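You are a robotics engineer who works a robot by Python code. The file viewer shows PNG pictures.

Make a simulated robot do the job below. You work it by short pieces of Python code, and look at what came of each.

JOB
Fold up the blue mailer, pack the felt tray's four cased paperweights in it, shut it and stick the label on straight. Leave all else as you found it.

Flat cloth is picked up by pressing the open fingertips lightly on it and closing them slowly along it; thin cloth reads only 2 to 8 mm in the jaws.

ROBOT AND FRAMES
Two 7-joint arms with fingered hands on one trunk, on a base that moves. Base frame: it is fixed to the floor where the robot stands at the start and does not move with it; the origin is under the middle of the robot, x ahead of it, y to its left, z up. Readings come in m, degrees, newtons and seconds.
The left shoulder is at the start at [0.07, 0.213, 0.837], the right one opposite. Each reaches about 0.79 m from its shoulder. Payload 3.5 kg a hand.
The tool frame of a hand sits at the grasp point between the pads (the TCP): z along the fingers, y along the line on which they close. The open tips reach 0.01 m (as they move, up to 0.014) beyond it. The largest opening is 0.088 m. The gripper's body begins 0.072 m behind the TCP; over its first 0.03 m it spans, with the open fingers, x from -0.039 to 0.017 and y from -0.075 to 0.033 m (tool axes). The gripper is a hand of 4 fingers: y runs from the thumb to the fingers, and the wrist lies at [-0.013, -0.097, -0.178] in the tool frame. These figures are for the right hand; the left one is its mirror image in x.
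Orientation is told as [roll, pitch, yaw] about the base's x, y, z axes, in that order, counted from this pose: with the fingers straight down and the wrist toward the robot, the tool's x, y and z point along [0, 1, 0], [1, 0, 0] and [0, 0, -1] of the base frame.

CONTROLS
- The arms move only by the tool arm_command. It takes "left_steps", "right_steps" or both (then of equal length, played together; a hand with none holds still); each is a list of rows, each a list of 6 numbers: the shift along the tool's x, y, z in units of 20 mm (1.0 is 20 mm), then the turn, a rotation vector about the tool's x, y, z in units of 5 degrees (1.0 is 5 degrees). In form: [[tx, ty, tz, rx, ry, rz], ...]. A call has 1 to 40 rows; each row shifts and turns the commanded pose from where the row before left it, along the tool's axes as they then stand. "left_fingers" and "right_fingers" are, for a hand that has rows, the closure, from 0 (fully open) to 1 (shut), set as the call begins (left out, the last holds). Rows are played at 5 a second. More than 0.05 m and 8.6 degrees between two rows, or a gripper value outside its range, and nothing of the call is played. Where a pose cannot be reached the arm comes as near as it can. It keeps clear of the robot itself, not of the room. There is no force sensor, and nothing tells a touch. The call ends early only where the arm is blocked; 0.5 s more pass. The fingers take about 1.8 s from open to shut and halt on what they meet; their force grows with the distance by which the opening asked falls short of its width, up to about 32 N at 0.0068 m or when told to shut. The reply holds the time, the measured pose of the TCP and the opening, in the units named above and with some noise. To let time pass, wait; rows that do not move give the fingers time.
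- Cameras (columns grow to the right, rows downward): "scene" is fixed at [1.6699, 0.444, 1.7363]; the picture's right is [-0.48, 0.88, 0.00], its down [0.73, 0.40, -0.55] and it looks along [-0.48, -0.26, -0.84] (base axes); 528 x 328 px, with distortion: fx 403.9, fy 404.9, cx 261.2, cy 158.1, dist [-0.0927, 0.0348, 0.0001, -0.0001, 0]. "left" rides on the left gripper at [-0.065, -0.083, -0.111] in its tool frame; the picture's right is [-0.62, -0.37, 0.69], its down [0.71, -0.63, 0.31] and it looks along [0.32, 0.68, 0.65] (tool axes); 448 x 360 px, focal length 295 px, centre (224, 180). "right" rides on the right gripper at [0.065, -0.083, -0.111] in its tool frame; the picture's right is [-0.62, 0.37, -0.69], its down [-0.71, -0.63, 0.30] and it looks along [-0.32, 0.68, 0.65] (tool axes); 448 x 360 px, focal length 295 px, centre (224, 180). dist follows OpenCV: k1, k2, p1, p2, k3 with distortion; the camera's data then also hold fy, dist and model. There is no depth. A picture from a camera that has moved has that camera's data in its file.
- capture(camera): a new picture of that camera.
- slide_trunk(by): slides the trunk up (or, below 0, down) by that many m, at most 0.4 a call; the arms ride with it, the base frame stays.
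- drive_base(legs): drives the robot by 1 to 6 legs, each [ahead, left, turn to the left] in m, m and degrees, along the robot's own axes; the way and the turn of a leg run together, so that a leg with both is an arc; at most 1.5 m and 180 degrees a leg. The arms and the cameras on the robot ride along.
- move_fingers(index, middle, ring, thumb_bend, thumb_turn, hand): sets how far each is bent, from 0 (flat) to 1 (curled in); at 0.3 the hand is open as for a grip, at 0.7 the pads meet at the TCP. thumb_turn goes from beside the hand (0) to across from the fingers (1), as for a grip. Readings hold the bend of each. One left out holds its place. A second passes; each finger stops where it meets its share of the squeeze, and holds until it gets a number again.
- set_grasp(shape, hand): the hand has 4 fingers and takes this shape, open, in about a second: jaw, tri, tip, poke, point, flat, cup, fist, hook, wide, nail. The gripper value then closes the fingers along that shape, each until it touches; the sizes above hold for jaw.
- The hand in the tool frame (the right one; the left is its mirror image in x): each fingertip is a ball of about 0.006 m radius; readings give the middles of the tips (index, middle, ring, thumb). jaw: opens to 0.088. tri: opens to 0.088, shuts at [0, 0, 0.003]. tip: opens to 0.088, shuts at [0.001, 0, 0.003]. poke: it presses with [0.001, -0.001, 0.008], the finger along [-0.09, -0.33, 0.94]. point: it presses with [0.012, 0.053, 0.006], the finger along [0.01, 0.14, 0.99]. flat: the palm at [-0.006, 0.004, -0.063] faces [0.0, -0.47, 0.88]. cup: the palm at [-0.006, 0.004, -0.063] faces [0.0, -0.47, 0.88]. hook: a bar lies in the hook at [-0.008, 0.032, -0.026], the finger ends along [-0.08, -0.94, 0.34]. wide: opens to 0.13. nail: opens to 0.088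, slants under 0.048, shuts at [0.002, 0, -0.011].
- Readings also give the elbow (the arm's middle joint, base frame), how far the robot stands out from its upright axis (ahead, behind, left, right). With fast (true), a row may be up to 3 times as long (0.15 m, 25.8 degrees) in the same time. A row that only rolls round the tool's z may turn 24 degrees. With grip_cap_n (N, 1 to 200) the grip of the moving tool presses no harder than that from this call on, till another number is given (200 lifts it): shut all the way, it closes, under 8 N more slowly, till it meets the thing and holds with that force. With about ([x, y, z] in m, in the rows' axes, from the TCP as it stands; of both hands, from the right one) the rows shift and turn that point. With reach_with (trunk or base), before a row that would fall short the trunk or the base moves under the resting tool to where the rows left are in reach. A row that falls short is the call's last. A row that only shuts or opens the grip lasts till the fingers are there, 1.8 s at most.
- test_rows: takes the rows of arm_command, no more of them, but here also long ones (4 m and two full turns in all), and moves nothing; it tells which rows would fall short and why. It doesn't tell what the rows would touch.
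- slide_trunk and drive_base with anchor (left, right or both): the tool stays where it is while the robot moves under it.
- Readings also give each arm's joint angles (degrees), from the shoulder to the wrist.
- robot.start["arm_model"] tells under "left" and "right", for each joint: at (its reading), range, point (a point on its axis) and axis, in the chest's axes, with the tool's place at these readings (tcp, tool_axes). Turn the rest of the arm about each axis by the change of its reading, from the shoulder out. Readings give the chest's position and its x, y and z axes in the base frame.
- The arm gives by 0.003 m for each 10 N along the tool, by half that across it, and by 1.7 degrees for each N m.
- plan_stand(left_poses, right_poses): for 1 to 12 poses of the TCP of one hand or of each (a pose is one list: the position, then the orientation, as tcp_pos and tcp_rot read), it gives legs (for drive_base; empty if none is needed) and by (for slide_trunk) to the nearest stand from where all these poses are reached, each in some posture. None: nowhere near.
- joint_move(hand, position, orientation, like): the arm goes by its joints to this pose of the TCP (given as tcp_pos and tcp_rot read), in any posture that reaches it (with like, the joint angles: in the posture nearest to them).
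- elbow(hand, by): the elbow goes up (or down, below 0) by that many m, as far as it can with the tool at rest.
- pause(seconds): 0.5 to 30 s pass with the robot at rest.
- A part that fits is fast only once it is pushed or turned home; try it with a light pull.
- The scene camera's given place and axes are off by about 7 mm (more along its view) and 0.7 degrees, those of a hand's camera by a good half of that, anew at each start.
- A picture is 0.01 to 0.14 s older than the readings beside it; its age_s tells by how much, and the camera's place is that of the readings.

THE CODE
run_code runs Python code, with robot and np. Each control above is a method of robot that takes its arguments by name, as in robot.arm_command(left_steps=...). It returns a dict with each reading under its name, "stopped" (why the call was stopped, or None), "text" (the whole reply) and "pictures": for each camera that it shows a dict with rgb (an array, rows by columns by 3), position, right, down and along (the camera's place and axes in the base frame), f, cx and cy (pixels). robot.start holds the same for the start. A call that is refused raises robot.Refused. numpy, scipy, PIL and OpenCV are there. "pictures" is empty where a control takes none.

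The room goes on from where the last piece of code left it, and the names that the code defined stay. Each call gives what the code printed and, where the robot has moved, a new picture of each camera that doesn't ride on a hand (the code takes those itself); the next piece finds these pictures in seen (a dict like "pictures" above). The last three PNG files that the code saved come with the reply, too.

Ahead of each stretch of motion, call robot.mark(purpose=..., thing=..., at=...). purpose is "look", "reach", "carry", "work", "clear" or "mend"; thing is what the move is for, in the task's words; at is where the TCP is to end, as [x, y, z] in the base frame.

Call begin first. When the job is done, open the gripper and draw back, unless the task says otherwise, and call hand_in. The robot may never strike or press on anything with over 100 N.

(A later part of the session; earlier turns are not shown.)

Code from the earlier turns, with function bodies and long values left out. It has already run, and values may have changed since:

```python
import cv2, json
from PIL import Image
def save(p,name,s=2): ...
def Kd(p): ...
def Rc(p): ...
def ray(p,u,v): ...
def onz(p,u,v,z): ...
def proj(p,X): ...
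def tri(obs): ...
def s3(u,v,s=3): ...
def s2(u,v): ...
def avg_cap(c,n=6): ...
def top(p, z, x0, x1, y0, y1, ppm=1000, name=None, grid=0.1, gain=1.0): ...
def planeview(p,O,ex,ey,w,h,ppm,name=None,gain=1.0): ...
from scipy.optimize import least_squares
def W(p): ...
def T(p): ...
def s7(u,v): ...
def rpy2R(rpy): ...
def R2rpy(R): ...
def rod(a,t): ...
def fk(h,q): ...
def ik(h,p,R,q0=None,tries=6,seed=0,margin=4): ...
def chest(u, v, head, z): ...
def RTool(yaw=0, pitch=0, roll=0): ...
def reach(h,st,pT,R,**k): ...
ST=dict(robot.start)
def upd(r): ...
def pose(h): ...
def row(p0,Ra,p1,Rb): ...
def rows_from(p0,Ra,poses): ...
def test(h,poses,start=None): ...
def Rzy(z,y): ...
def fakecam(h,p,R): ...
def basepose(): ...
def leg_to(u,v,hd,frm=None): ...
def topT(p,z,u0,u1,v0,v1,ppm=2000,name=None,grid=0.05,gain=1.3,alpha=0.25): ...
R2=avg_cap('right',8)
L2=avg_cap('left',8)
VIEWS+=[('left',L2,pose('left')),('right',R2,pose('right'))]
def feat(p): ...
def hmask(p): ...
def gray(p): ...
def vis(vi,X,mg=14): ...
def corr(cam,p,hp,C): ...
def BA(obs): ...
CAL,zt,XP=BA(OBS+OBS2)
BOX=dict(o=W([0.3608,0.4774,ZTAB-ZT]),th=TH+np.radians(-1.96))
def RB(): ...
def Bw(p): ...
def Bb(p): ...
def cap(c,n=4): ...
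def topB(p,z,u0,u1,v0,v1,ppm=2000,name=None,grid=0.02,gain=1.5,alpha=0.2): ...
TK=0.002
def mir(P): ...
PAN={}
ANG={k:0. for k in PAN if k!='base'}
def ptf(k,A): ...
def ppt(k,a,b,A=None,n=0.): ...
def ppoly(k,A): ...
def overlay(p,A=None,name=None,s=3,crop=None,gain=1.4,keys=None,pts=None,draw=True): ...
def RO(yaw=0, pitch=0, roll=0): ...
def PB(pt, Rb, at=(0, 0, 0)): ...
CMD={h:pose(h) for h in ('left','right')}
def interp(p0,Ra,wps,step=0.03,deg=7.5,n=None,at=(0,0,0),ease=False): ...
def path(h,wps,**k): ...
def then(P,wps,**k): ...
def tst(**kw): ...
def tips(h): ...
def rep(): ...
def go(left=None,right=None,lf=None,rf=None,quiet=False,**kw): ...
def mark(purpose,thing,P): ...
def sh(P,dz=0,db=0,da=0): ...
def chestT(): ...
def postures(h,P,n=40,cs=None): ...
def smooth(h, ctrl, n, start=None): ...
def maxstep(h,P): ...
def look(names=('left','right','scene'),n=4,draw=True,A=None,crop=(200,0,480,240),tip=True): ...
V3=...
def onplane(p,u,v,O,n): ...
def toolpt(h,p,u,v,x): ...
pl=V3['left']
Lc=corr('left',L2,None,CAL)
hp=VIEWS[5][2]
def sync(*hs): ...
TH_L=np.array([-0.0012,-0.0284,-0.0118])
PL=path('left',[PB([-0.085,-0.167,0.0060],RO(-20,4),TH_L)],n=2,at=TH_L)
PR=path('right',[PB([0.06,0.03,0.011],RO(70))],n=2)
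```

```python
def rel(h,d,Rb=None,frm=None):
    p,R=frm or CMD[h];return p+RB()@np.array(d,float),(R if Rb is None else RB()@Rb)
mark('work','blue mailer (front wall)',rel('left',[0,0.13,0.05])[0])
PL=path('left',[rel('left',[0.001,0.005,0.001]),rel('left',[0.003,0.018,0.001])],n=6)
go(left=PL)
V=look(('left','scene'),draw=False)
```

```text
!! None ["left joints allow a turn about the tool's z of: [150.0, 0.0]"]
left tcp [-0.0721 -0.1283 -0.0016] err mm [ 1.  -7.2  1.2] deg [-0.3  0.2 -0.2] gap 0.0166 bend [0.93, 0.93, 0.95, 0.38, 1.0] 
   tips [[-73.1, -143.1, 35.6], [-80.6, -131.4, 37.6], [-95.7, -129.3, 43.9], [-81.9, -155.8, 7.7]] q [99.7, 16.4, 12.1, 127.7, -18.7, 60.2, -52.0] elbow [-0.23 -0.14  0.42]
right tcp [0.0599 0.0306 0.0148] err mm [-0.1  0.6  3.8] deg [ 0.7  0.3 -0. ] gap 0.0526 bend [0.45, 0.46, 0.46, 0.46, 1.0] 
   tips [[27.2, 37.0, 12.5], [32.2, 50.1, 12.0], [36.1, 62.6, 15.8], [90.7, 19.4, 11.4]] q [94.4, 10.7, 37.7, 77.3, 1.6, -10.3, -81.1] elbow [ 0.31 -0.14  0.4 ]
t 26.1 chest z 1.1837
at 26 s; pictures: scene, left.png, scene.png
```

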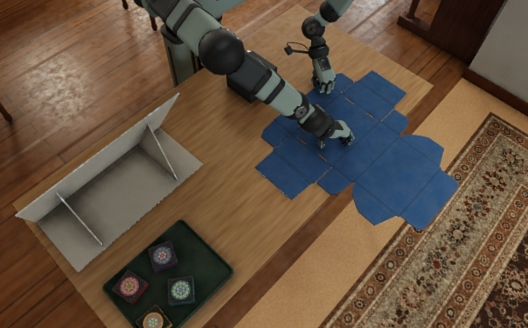

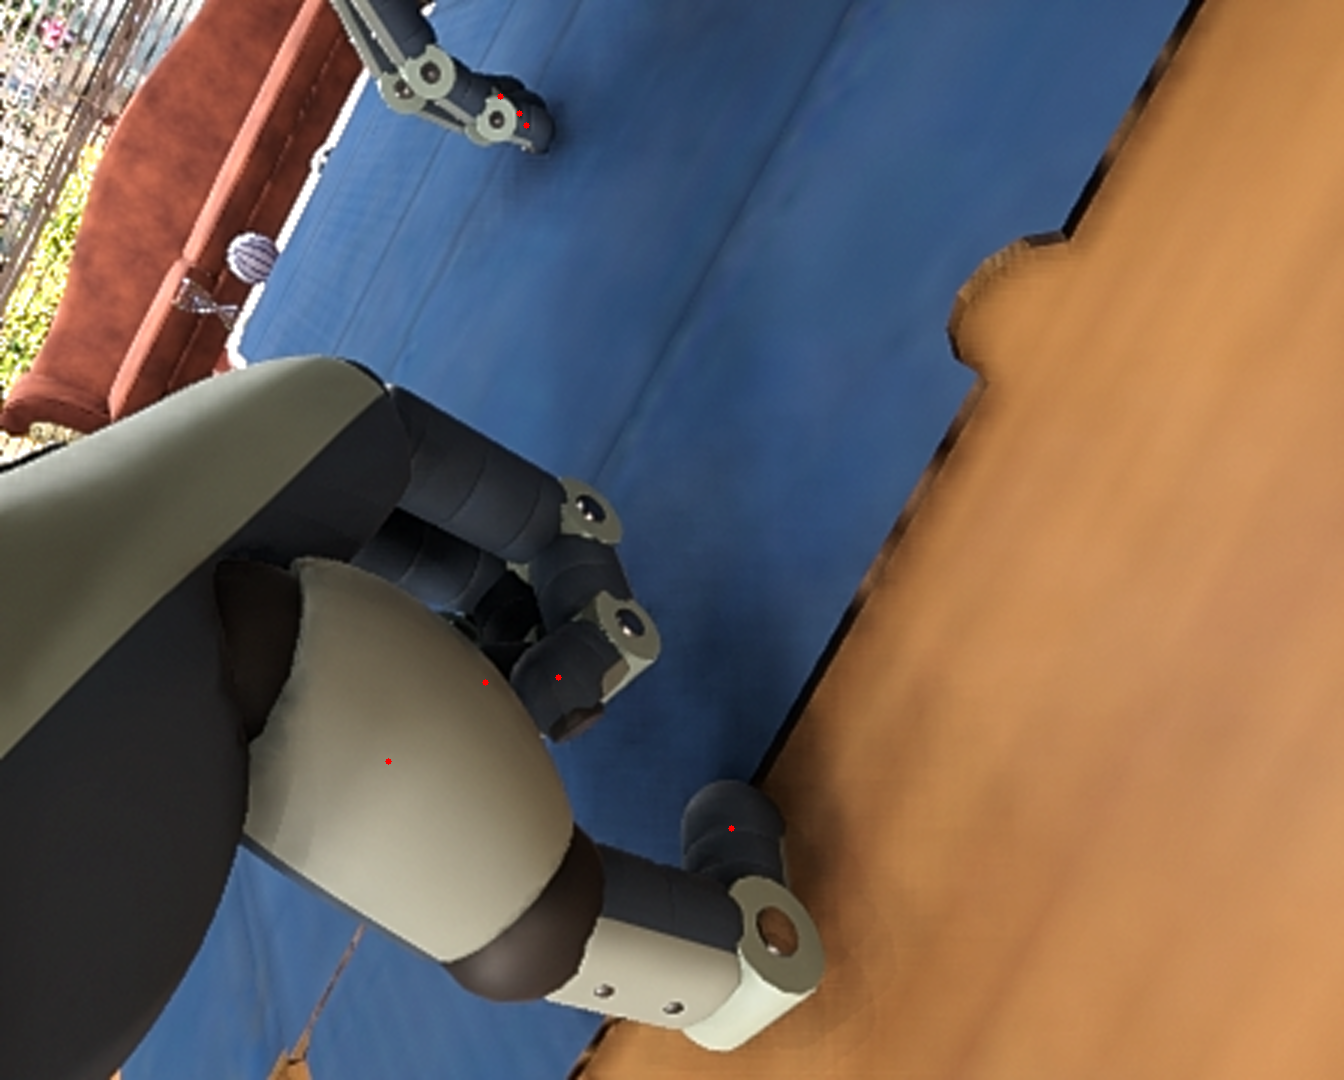

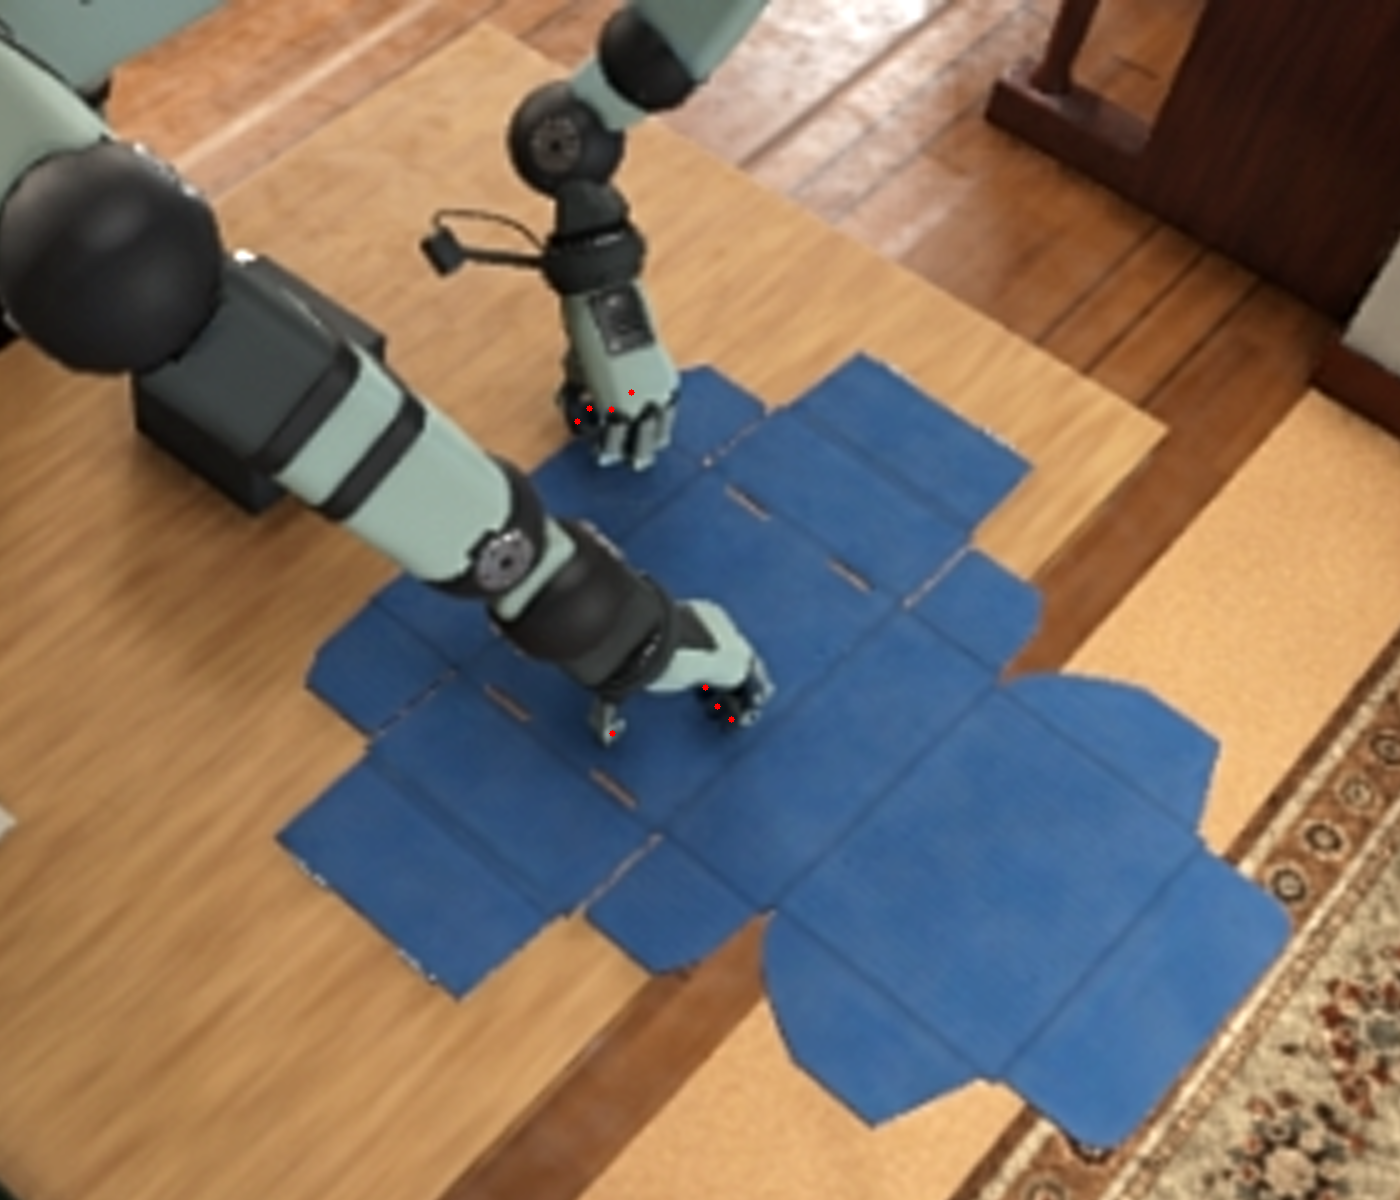

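```python
PL=path('left',[rel('left',[0,-0.001,0.004]),rel('left',[0,0.0,0.012])],n=5)
go(left=PL)
V=look(('left','scene'),draw=True)
```

```text
!! None ["left joints allow a turn about the tool's z of: [150.0, 0.0]"]
left tcp [-0.0711 -0.125   0.0092] err mm [ 2.  -3.8 -0. ] deg [-0.1  0.1 -0.2] gap 0.0162 bend [0.93, 0.93, 0.95, 0.38, 1.0] 
   tips [[-72.2, -139.9, 46.3], [-79.7, -128.2, 48.4], [-94.8, -126.2, 54.6], [-79.9, -153.0, 20.1]] q [102.1, 16.9, 12.9, 129.3, -16.0, 59.9, -50.1] elbow [-0.24 -0.14  0.44]
right tcp [0.0602 0.0308 0.0148] err mm [0.2 0.8 3.8] deg [ 0.8  0.4 -0. ] gap 0.0526 bend [0.46, 0.46, 0.46, 0.46, 1.0] 
   tips [[28.1, 37.3, 12.6], [32.5, 50.3, 12.0], [36.3, 62.8, 15.9], [90.3, 19.5, 12.8]] q [94.5, 10.8, 37.7, 77.5, 1.6, -10.2, -81.1] elbow [ 0.31 -0.14  0.4 ]
t 28.2 chest z 1.1839
at 28 s; pictures: scene, left.png, scene.png
```

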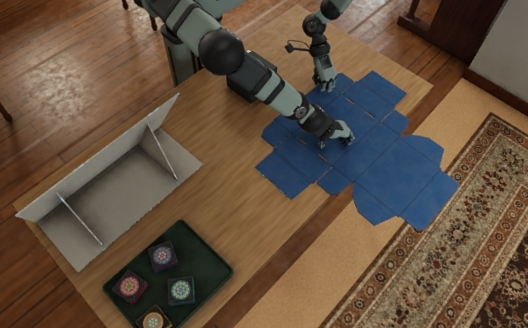

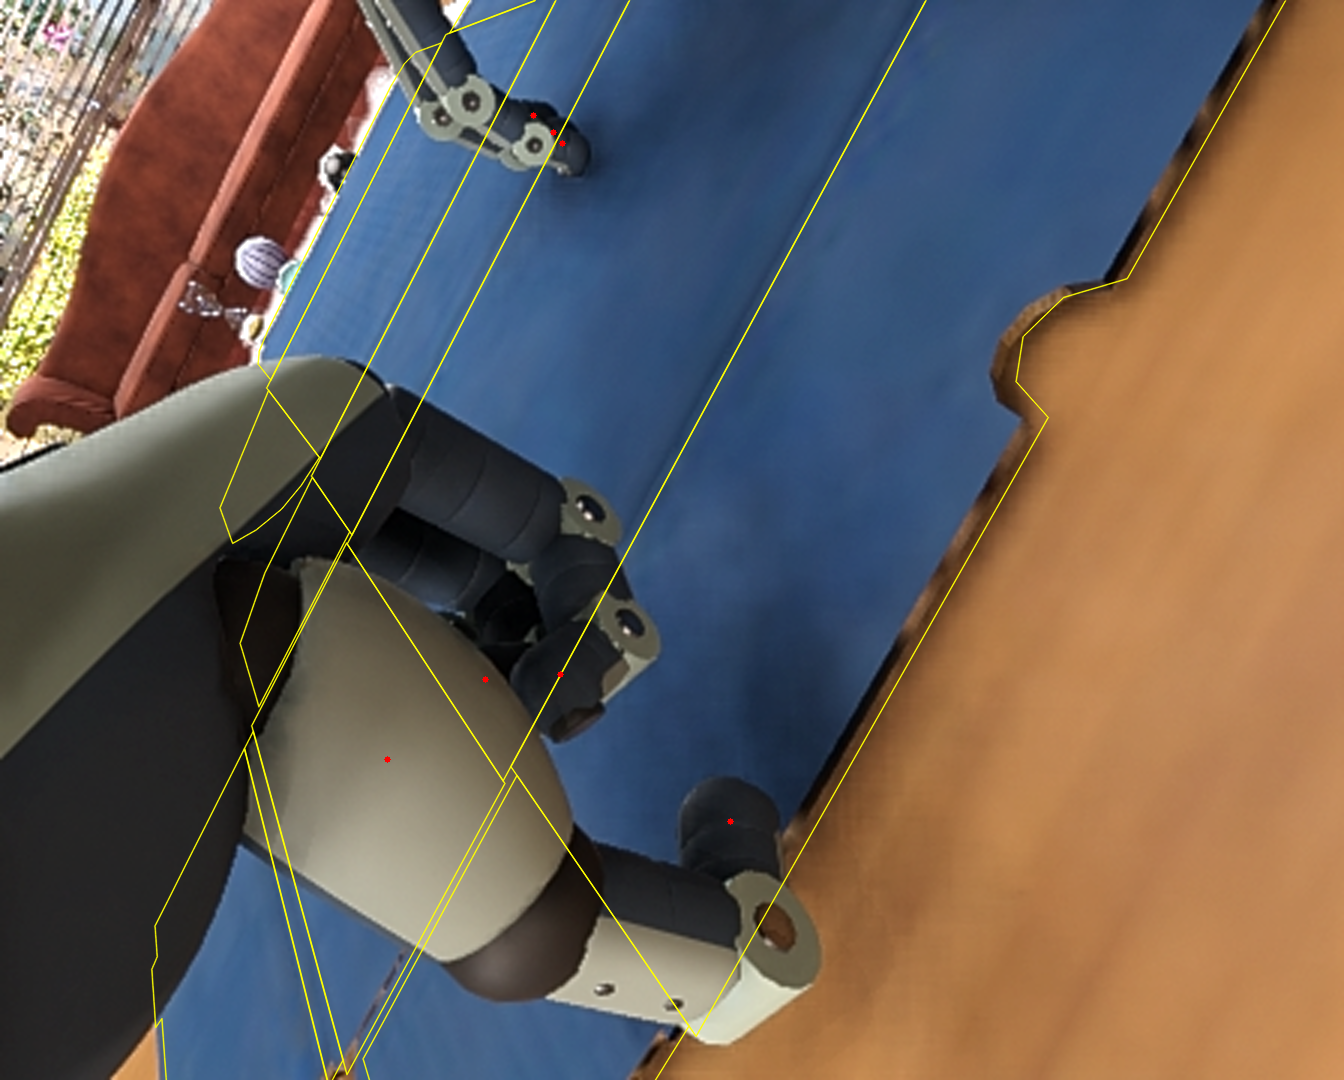

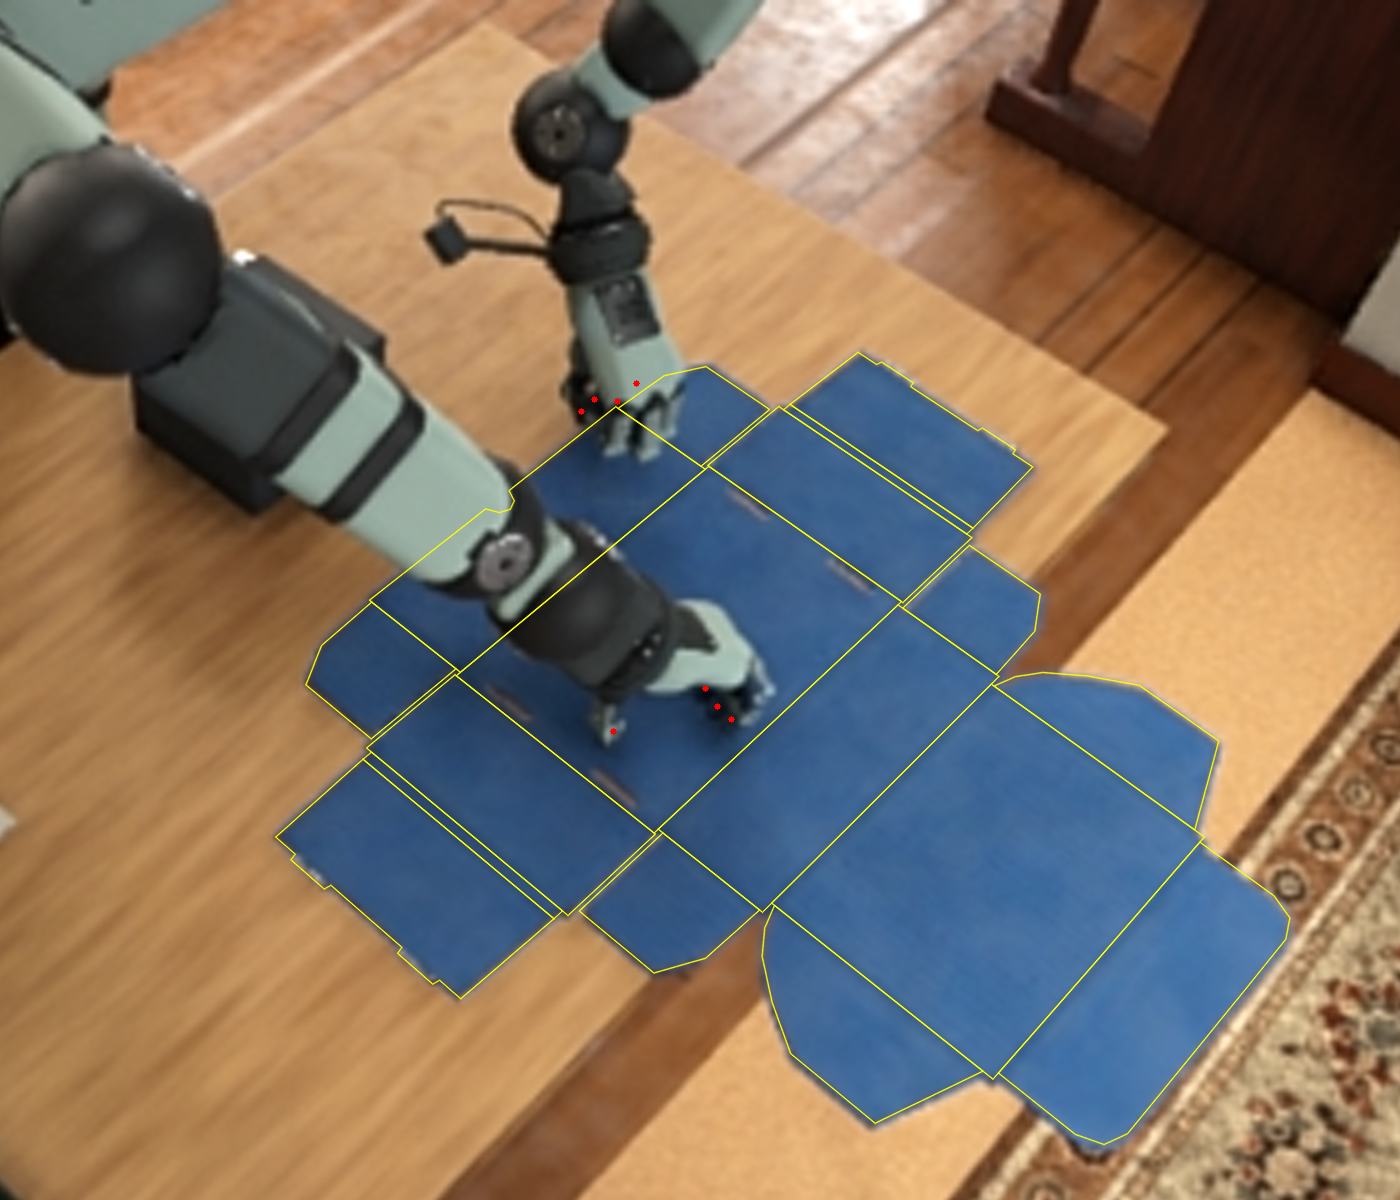

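```python
pL=cap('left',16);pR=cap('right',16)
def zoom(p,x0,y0,x1,y1,f,g=2.2,gam=0.75):
    a=np.clip((p['rgb'][y0:y1,x0:x1]/255.*g)**gam*255,0,255).astype(np.uint8);return cv2.resize(a,None,fx=f,fy=f,interpolation=cv2.INTER_CUBIC)
Image.fromarray(zoom(pL,160,185,230,255,14)).save('a.png')
Image.fromarray(zoom(pL,130,20,210,70,16)).save('b.png')
Image.fromarray(np.hstack([zoom(pR,150,255,210,320,11),zoom(R2,130,280,190,345,11,1.6)])).save('c.png')
```

```text
at 28 s; pictures: a.png, b.png, c.png
```

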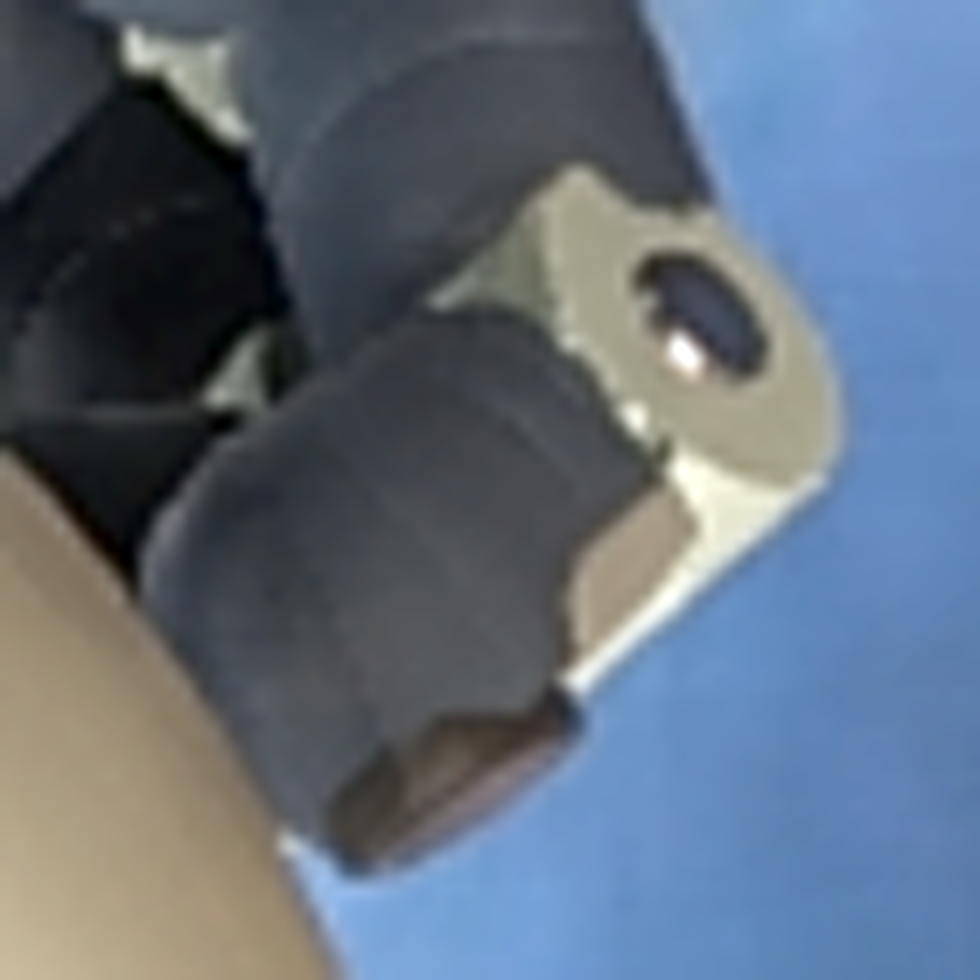

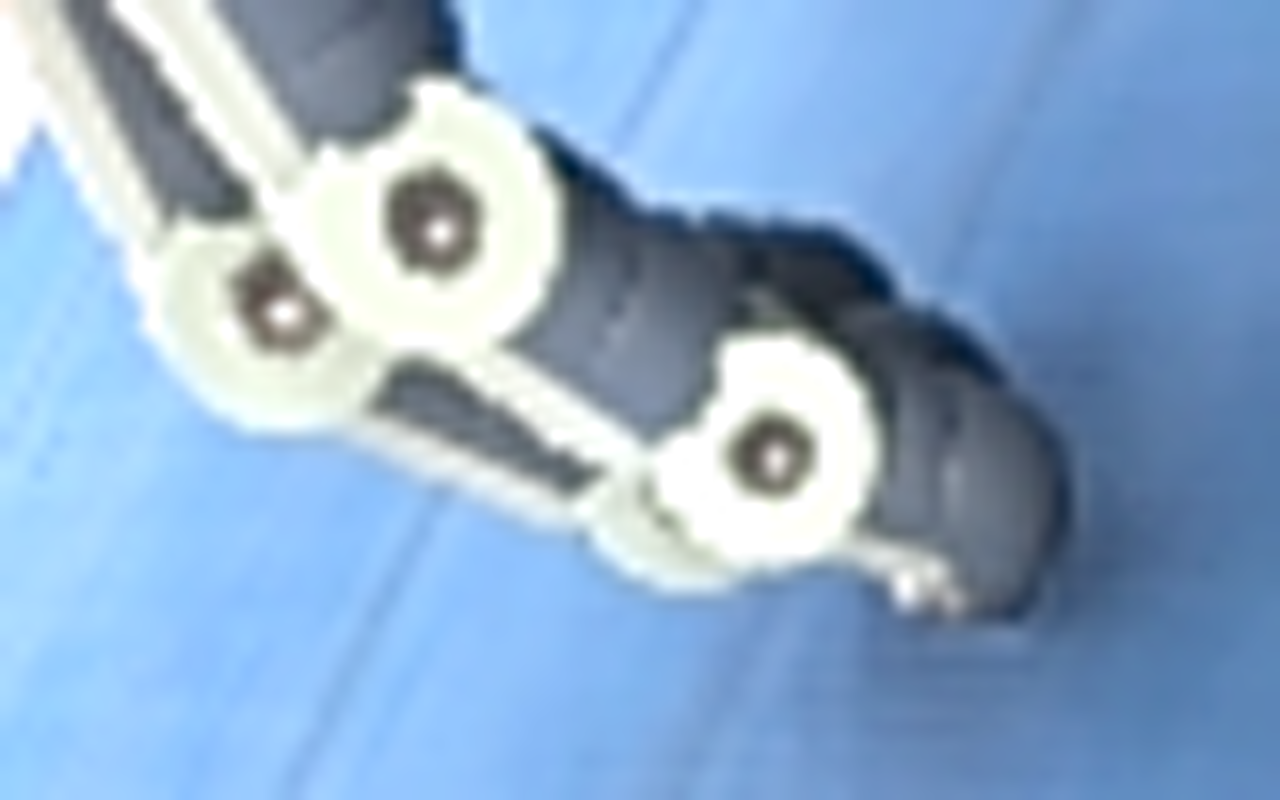

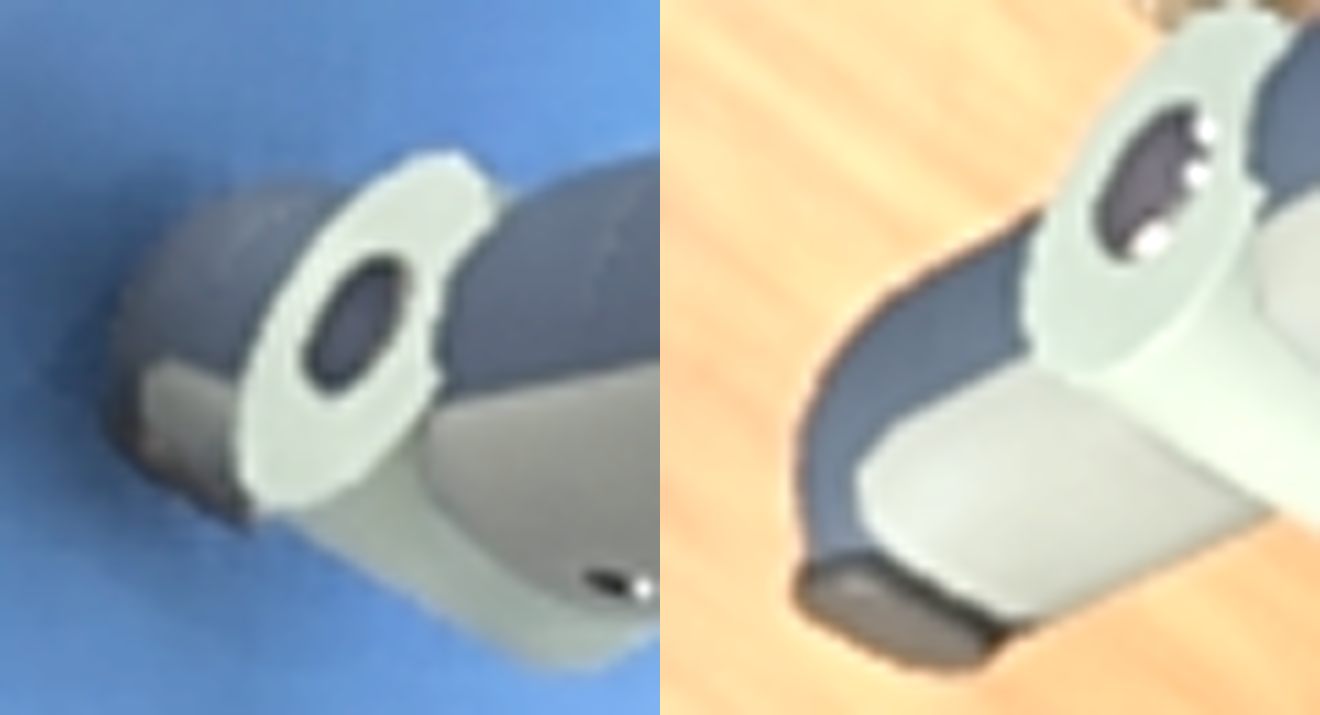

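```python
def blue(p):
    a=p['rgb'].astype(np.float32)+6
    return cv2.GaussianBlur(np.log(a[...,2]/a[...,0]),(0,0),0.6)
from scipy.ndimage import map_coordinates
def btf(A):
    R=rod([0,0,1],np.radians(A.get('dth',0)))@rod([1,0,0],np.radians(A.get('rx',0)))@rod([0,1,0],np.radians(A.get('ry',0)))
    return R,np.array([A.get('da',0),A.get('db',0),A.get('dz',0)])*1e-3
def ptf(k,A):
    par,h,_=PAN[k]
    if par is None: return btf(A)
    Rp,tp=ptf(par,A);p=np.array([*h[0],TK/2]);Ri=rod([*h[1],0],np.radians(A[k]))
    return Rp@Ri,tp+Rp@(p-Ri@p)
TK=0.0025
def efit(pics,params,A=None,keys=None,rng=5,iters=4,thr=0.45,verbose=True,prior=None):
    """fit outline edges (blue against not blue)"""
    A={**ANG,**(A or {})};x=np.array([A.get(k,0.) for k in params],float);x0=x.copy();Bs=[blue(p) for p in pics]
    smp=[]
    for k in keys or PAN:
        P=np.array(PAN[k][2]);c=P.mean(0)
        for i in range(len(P)):
            a,b=P[i],P[(i+1)%len(P)];ln=np.linalg.norm(b-a)
            if ln<0.012: continue
            d=(b-a)/ln;nn=np.array([d[1],-d[0]]);nn*=np.sign(nn@((a+b)/2-c))
            for t in np.arange(0.004,ln-0.003,0.005): smp.append((k,a+d*t,d,nn))
    ks=[s[0] for s in smp];Q=np.array([[*s[1],TK/2] for s in smp]);Dd=np.array([[*s[2],0] for s in smp]);Nn=np.array([[*s[3],0] for s in smp])
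    idx={k:np.array([i for i,kk in enumerate(ks) if kk==k]) for k in set(ks)}
    def world(x,Q):
        AA={**A,**dict(zip(params,x))};out=np.zeros_like(Q)
        for k,ii in idx.items():
            Rk,tk=ptf(k,AA);out[ii]=Q[ii]@Rk.T+tk
        return Bw(out)
    for it in range(iters):
        M=[]
        for p,Bm in zip(pics,Bs):
            uv=proj(p,world(x,Q));t=proj(p,world(x,Q+Dd*1e-3))-uv;o=proj(p,world(x,Q+Nn*1e-3))-uv
            n=np.stack([t[:,1],-t[:,0]],1);n/=np.linalg.norm(n,axis=1,keepdims=True)+1e-12;n*=np.sign((n*o).sum(1))[:,None]
            r_=rng if it<iters//2 else max(2,rng/2);ss=np.arange(-r_-2,r_+2.01,0.25);G=uv[:,None]+ss[None,:,None]*n[:,None]
            ok=(G[...,0].min(1)>1)&(G[...,1].min(1)>1)&(G[...,0].max(1)<Bm.shape[1]-2)&(G[...,1].max(1)<Bm.shape[0]-2)
            val=map_coordinates(Bm,[G[...,1],G[...,0]],order=1,mode='nearest')
            g=val[:,:-8]-val[:,8:];j=g.argmax(1);ar=np.arange(len(j))
            ok&=(g[ar,j]>thr)&(val[ar,j]>0.45)&(val[ar,j+8]<0.15)&(j>1)&(j<g.shape[1]-2)
            M.append((p,ok,uv+ss[j+4][:,None]*n,n))
        def res(x):
            Xw=world(x,Q);return np.concatenate([((proj(p,Xw[ok])-m[ok])*n[ok]).sum(1) for p,ok,m,n in M if ok.any()]+[(x-x0)/(prior or 30)])
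        s=least_squares(res,x,loss='soft_l1',f_scale=0.5,x_scale=1.);x=s.x
    sd=np.sqrt(np.diag(np.linalg.pinv(s.jac.T@s.jac)))*0.7
    if verbose: print({k:(round(float(v),1),round(float(e),1)) for k,v,e in zip(params,x,sd)},'n',[int(m[1].sum()) for m in M],'med',round(float(np.median(np.abs(s.fun))),2))
    return dict(zip(params,x))
def rebase(f):
    BOX['o']=Bw([f.get('da',0)*1e-3,f.get('db',0)*1e-3,0]);BOX['th']+=np.radians(f.get('dth',0))
f0=efit([V3['scene']],['da','db','dth'])
f1=efit([V['scene']],['da','db','dth']);f2=efit([V['scene'],pL,pR],['da','db','dth','F'])
def simq(h,P,q=None):
    c,A=chestT();q=np.array(ST[h+'_joint angles']) if q is None else q;out=[]
    for p,R in P:
        e,q=ik(h,A.T@(p-c),A.T@R,q0=q,tries=1,margin=1);out.append((round(e,3),q.round(0),Bb(c+A@fk(h,q)[2][3]).round(2)))
    return out
PRt=path('right',[rel('right',[0,0,0.03]),PB([0.04,0.18,0.03],RO(25,25)),PB([0.04,0.18,0.008],RO(25,25))],n=16)
PLt=path('left',[PB([-0.085,-0.168,0.012],RO(-20,20),TH_L)],n=4)
tst(right=PRt,left=PLt);print(simq('right',PRt)[-1])
```

```text
{'da': (-0.0, 0.3), 'db': (0.4, 0.2), 'dth': (-0.2, 0.1)} n [183] med 0.12
{'da': (-0.1, 0.3), 'db': (1.1, 0.2), 'dth': (-0.4, 0.1)} n [189] med 0.23
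{'da': (-0.1, 0.3), 'db': (1.3, 0.2), 'dth': (-0.5, 0.1), 'F': (1.2, 0.3)} n [177, 11, 4] med 0.22
every row is in reach
(np.float64(0.0), array([ 74.,   4.,  50.,  49.,  -6.,  19., -64.]), array([ 0.26, -0.15,  0.31]))
at 28 s; pictures: scene
```

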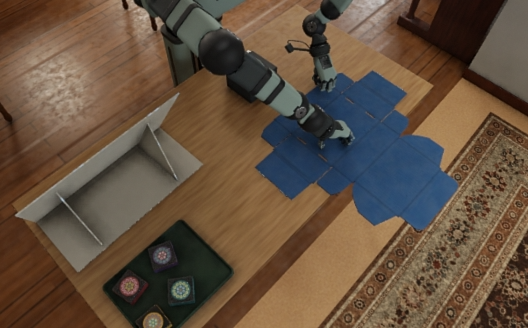

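```python
rebase({'db':0.9,'dth':-0.25})
def nudge(h,k=1.0):
    p,R=pose(h);CMD[h]=(CMD[h][0]+k*(p-CMD[h][0]),CMD[h][1])
nudge('left',0.85)
TH_R=np.array([0,-0.0315,0.006])
Rp=RO(25,28)
PR=smooth('right',[rel('right',[0,0,0.05]),PB([0.04,0.175,0.05],Rp,TH_R),PB([0.04,0.175,0.0105],Rp,TH_R)],14)
PR=then(PR,[PB([0.04,0.175,0.0062],Rp,TH_R)],n=3)
PL=smooth('left',[PB([-0.085,-0.174,0.022],RO(-20,12),TH_L),PB([-0.085,-0.170,0.0095],RO(-20,18),TH_L)],8)
print(maxstep('right',PR))
if tst(left=PL,right=PR):
    mark('mend','blue mailer (tip it to get under the front wall)',PR)
    go(left=PL,right=PR);V=look()
```

```text
(np.float64(0.029), np.float64(8.8))
every row is in reach
Traceback (most recent call last):
  File "code32", line 14, in <module>
    go(left=PL,right=PR);V=look()
    ~~^^^^^^^^^^^^^^^^^^
  File "code19", line 78, in go
    r=upd(robot.arm_command(**a,**kw))
          ~~~~~~~~~~~~~~~~~^^^^^^^^^^
Refused: row 7 steps farther than a row can; nothing moved
at 28 s; pictures: scene
```

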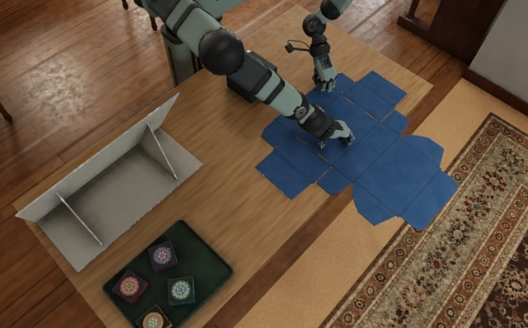

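```python
_smooth=smooth
def smooth(h,ctrl,n=None,start=None,step=0.045,deg=8.2):
    n=n or 4
    while True:
        P=_smooth(h,ctrl,n,start);r=np.array(rows_from(*(start or CMD[h]),P))
        if np.linalg.norm(r[:,:3],axis=1).max()*0.02<=step and np.linalg.norm(r[:,3:],axis=1).max()*5<=deg: return P
        n+=1
PR=smooth('right',[rel('right',[0,0,0.05]),PB([0.04,0.175,0.05],Rp,TH_R),PB([0.04,0.175,0.0105],Rp,TH_R)],14)
PR=then(PR,[PB([0.04,0.175,0.0062],Rp,TH_R)],n=3)
mark('mend','blue mailer (tip it to get under the front wall)',PR)
go(left=PL,right=PR);V=look()
```

```text
!! None ["left joints allow a turn about the tool's z of: [160.0, 0.0]", "right joints allow a turn about the tool's z of: [60.0, -30.0]"]
left tcp [-0.0771 -0.1409  0.0064] err mm [-1.5 -0.1 -0.7] deg [ 0.1  0.2 -0.2] gap 0.0162 bend [0.93, 0.93, 0.95, 0.38, 1.0] 
   tips [[-81.1, -163.9, 38.9], [-88.9, -152.9, 43.0], [-104.5, -152.2, 48.2], [-86.6, -170.5, 9.9]] q [67.9, 36.0, 22.9, 126.9, -84.1, 51.6, -135.1] elbow [-0.32 -0.21  0.29]
right tcp [0.0301 0.1973 0.0259] err mm [ 0.6 -0.4 -0.4] deg [-0.1 -0.2  0.4] gap 0.0521 bend [0.46, 0.46, 0.46, 0.47, 1.0] 
   tips [[12.8, 222.1, 38.8], [25.0, 228.5, 38.3], [37.3, 233.1, 42.0], [41.5, 172.6, 8.9]] q [73.9, 1.9, 51.5, 44.3, -7.3, 17.8, -64.8] elbow [ 0.25 -0.15  0.31]
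t 32.8 chest z 1.1858
at 33 s; pictures: scene, left.png, right.png, scene.png
```

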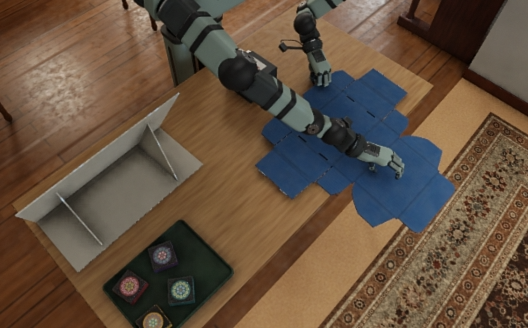

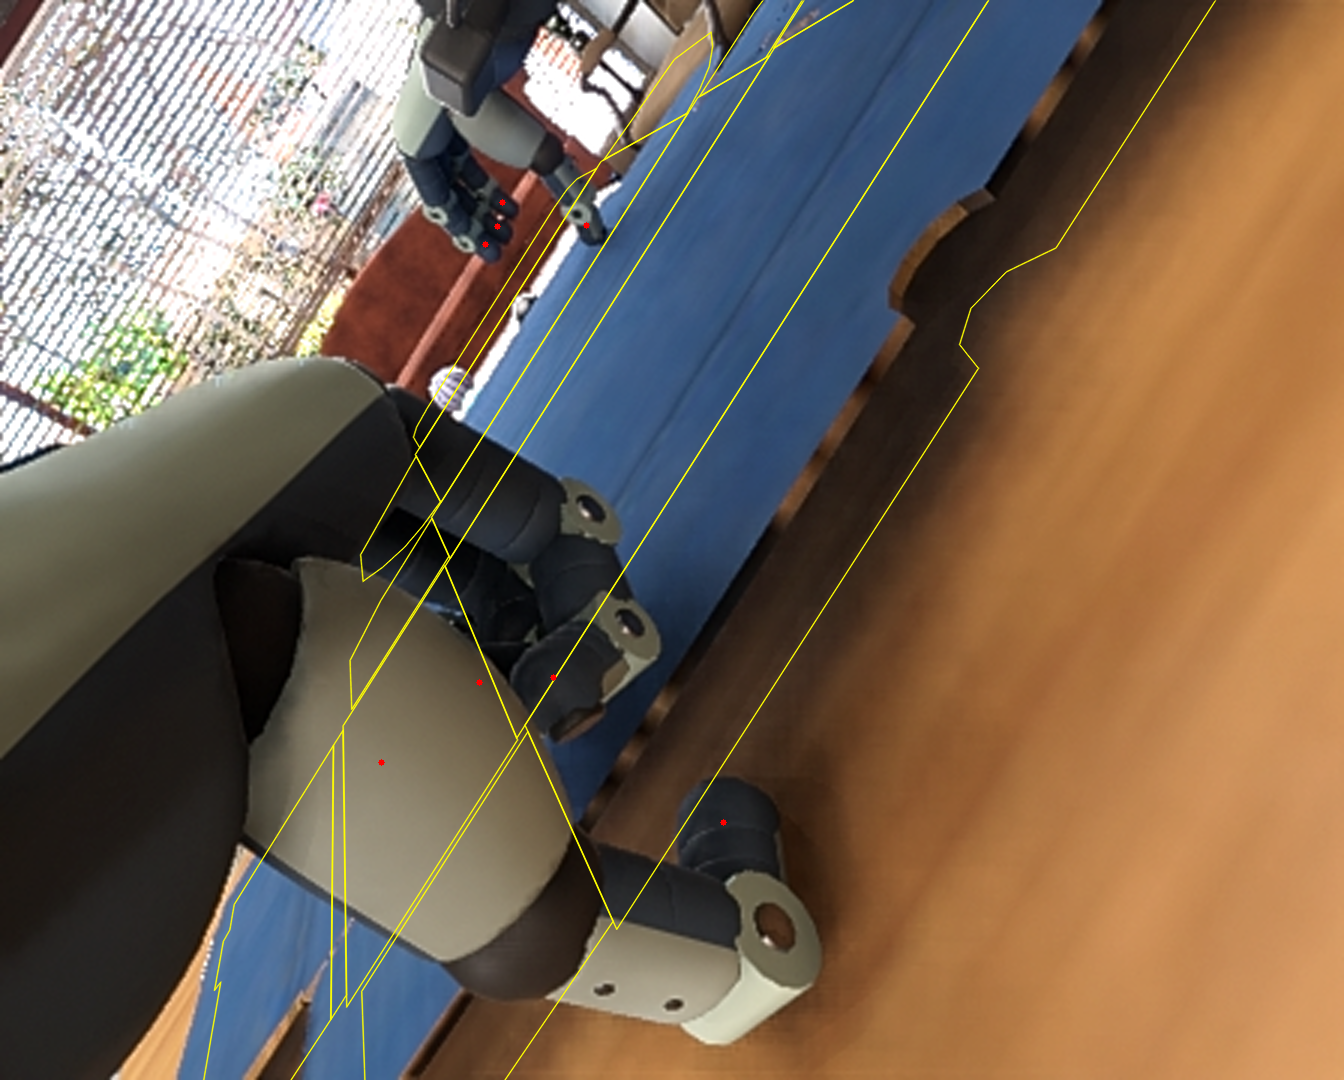

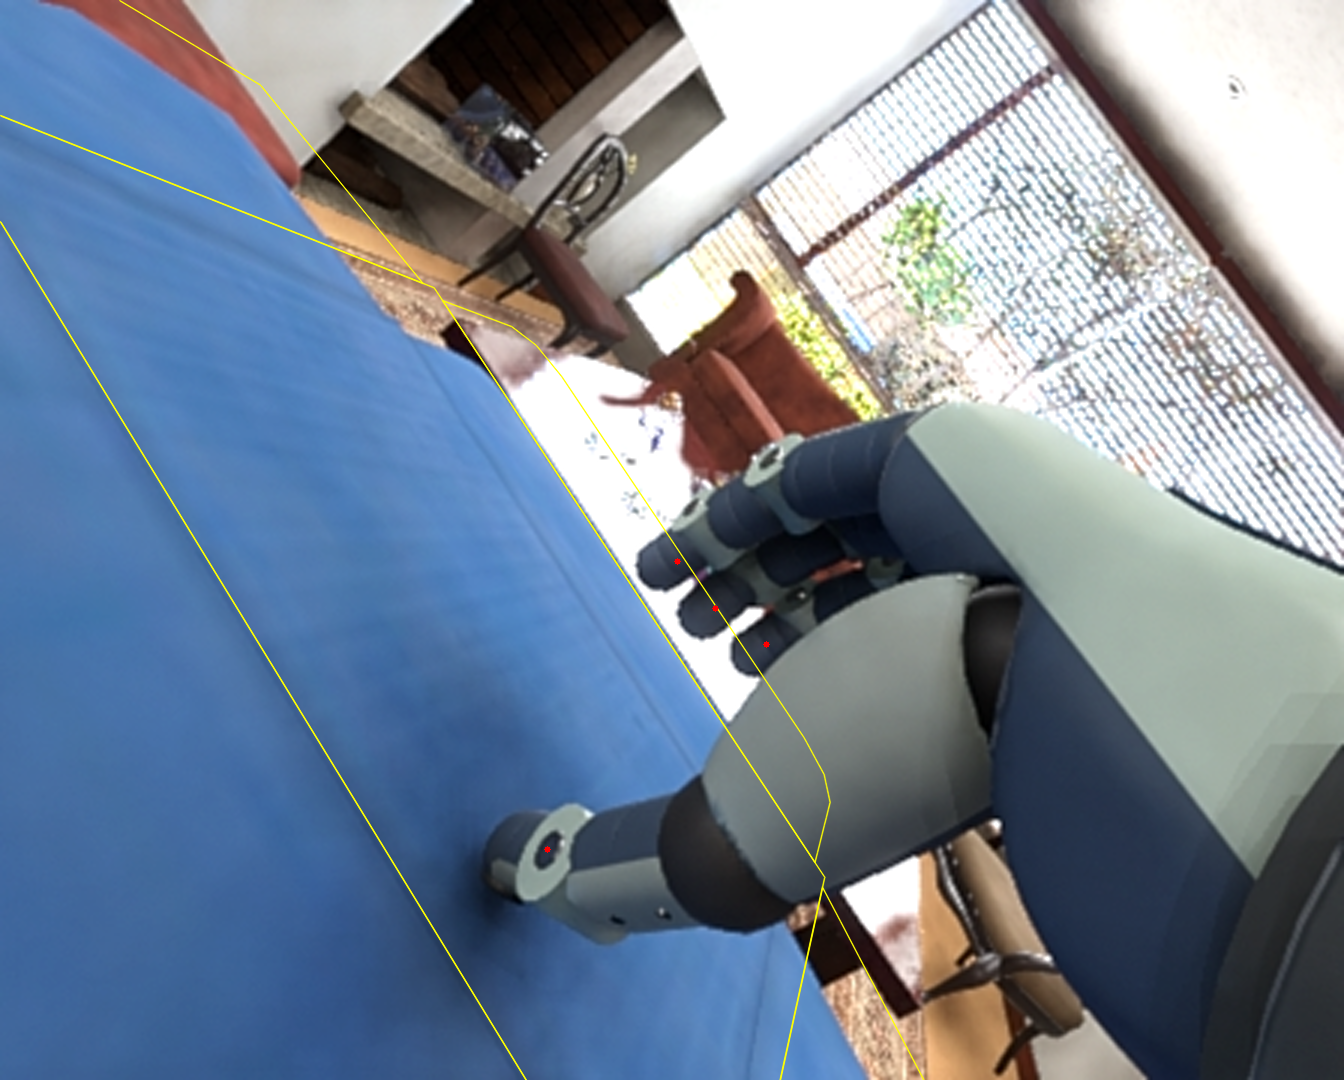

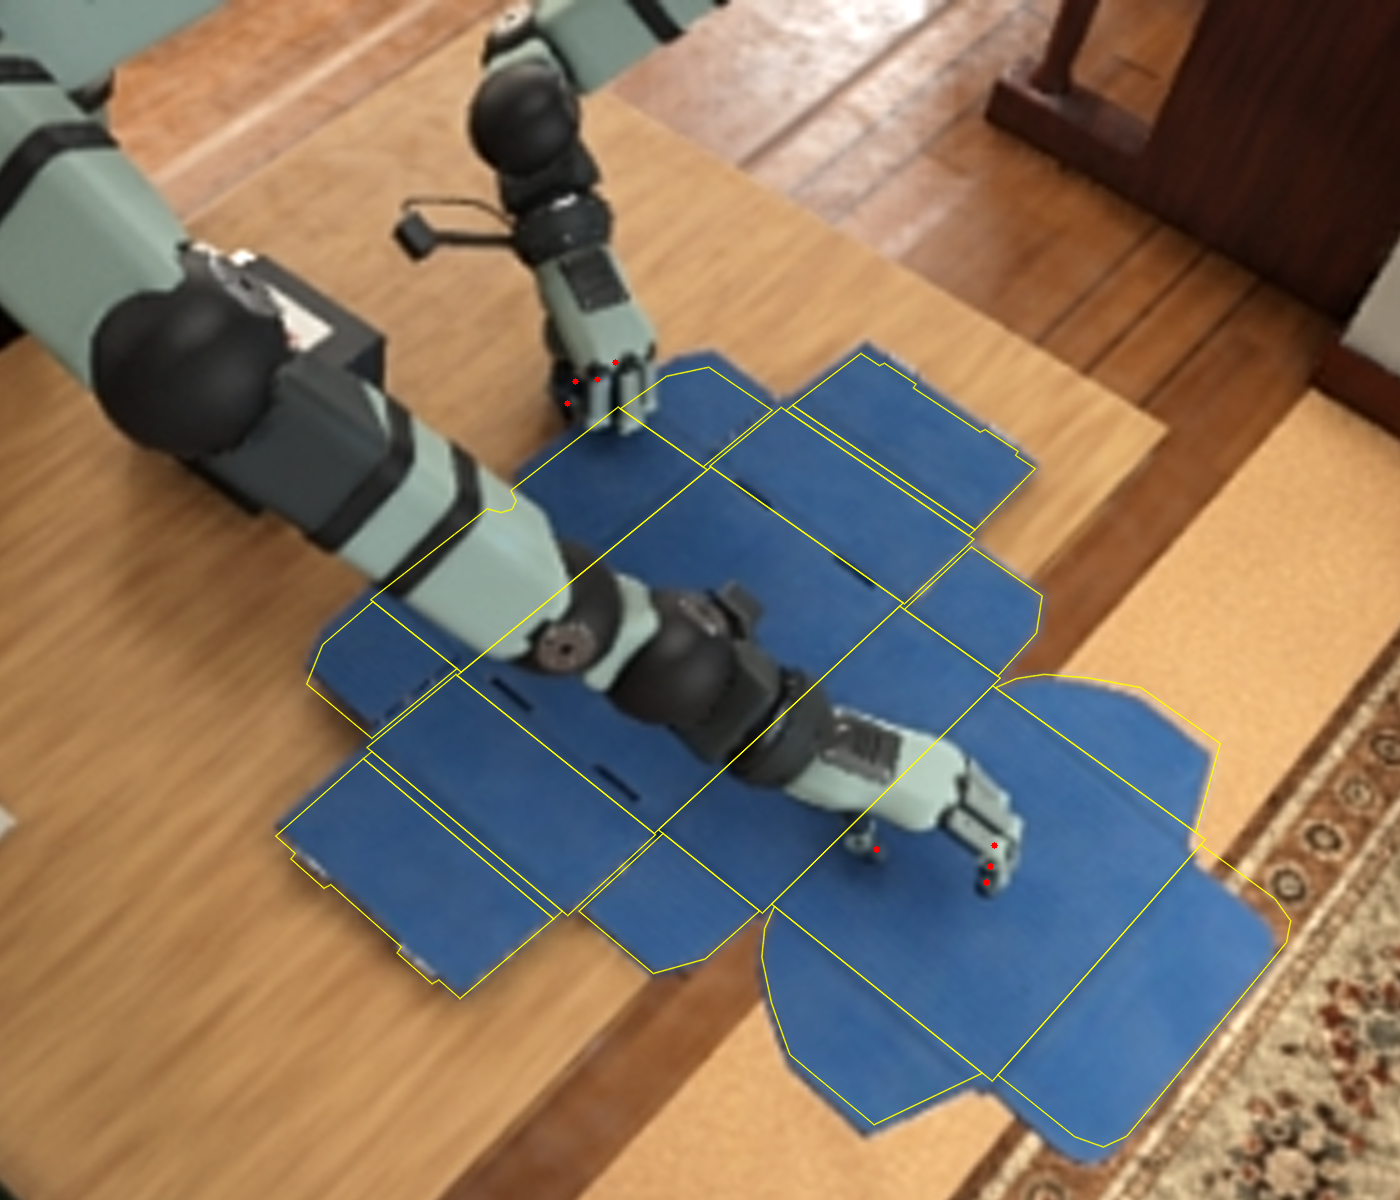

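```python
ft=efit([V['scene'],V['left'],V['right']],['da','db','dth','rx','dz'],A={'rx':-3.3,'dz':7.2},rng=8,iters=6)
edge=ppt('F',-0.085,-0.151,{**ANG,**ft},n=-TK/2);print(edge)
if edge[2]>0.0135:
    PL=path('left',[PB([-0.082,-0.144,0.009],RO(-20,18),TH_L)],n=4,ease=True)
    mark('reach','blue mailer (front wall)',PL);go(left=PL)
    HOLD=PB([0.05,0.02,0.0125],RO(70))
    PR=smooth('right',[rel('right',[0,0,0.04]),PB([0.05,0.02,0.07],RO(70)),PB([0.05,0.02,0.026],RO(70))],12)
    PR=then(PR,[HOLD],n=4)
    mark('reach','blue mailer (hold the floor panel)',PR);go(right=PR)
    V=look(A={'F':14})
```

```text
{'da': (-0.5, 0.4), 'db': (0.4, 0.2), 'dth': (-0.1, 0.1), 'rx': (-3.9, 0.1), 'dz': (5.0, 0.2)} n [159, 19, 15] med 0.25
[-0.08584511 -0.15009474  0.01523618]
!! None ["left joints allow a turn about the tool's z of: [170.0, -10.0]"]
left tcp [-0.0741 -0.1157  0.0067] err mm [-1.4 -0.9  0.1] deg [-0.   0.2 -0.1] gap 0.0162 bend [0.93, 0.93, 0.95, 0.38, 1.0] 
   tips [[-78.0, -138.7, 39.2], [-85.8, -127.7, 43.3], [-101.4, -127.0, 48.5], [-83.5, -145.4, 10.2]] q [71.2, 39.9, 28.4, 124.8, -68.1, 52.6, -124.4] elbow [-0.34 -0.21  0.31]
right tcp [0.0289 0.1975 0.0246] err mm [-0.5 -0.2 -1.7] deg [-0.2 -0.1  0.3] gap 0.053 bend [0.46, 0.46, 0.46, 0.46, 0.99] 
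   tips [[11.8, 222.4, 37.5], [23.9, 228.7, 37.0], [36.2, 233.3, 40.6], [40.5, 172.1, 6.4]] q [74.0, 2.0, 51.6, 44.4, -7.3, 17.8, -64.8] elbow [ 0.26 -0.15  0.31]
t 34.1 chest z 1.1855
!! None ["right joints allow a turn about the tool's z of: [120.0, -60.0]"]
left tcp [-0.0735 -0.1159  0.0047] err mm [-0.8 -1.2 -1.9] deg [ 0.   0.1 -0.2] gap 0.0166 bend [0.93, 0.93, 0.95, 0.38, 1.0] 
   tips [[-77.5, -138.9, 37.2], [-85.3, -127.9, 41.3], [-100.9, -127.3, 46.5], [-83.0, -144.8, 6.4]] q [70.0, 40.5, 29.7, 124.0, -67.2, 52.0, -124.4] elbow [-0.34 -0.22  0.3 ]
right tcp [0.0491 0.0206 0.0136] err mm [-0.9  0.6  1.1] deg [0.1 0.1 0. ] gap 0.053 bend [0.47, 0.46, 0.46, 0.45, 0.99] 
   tips [[16.9, 27.1, 11.1], [21.3, 40.1, 10.5], [25.1, 52.6, 14.2], [80.3, 8.6, 10.5]] q [94.4, 9.9, 38.2, 79.0, 2.5, -8.4, -80.0] elbow [ 0.3  -0.14  0.41]
t 38.6 chest z 1.1871
at 39 s; pictures: scene, left.png, right.png, scene.png
```

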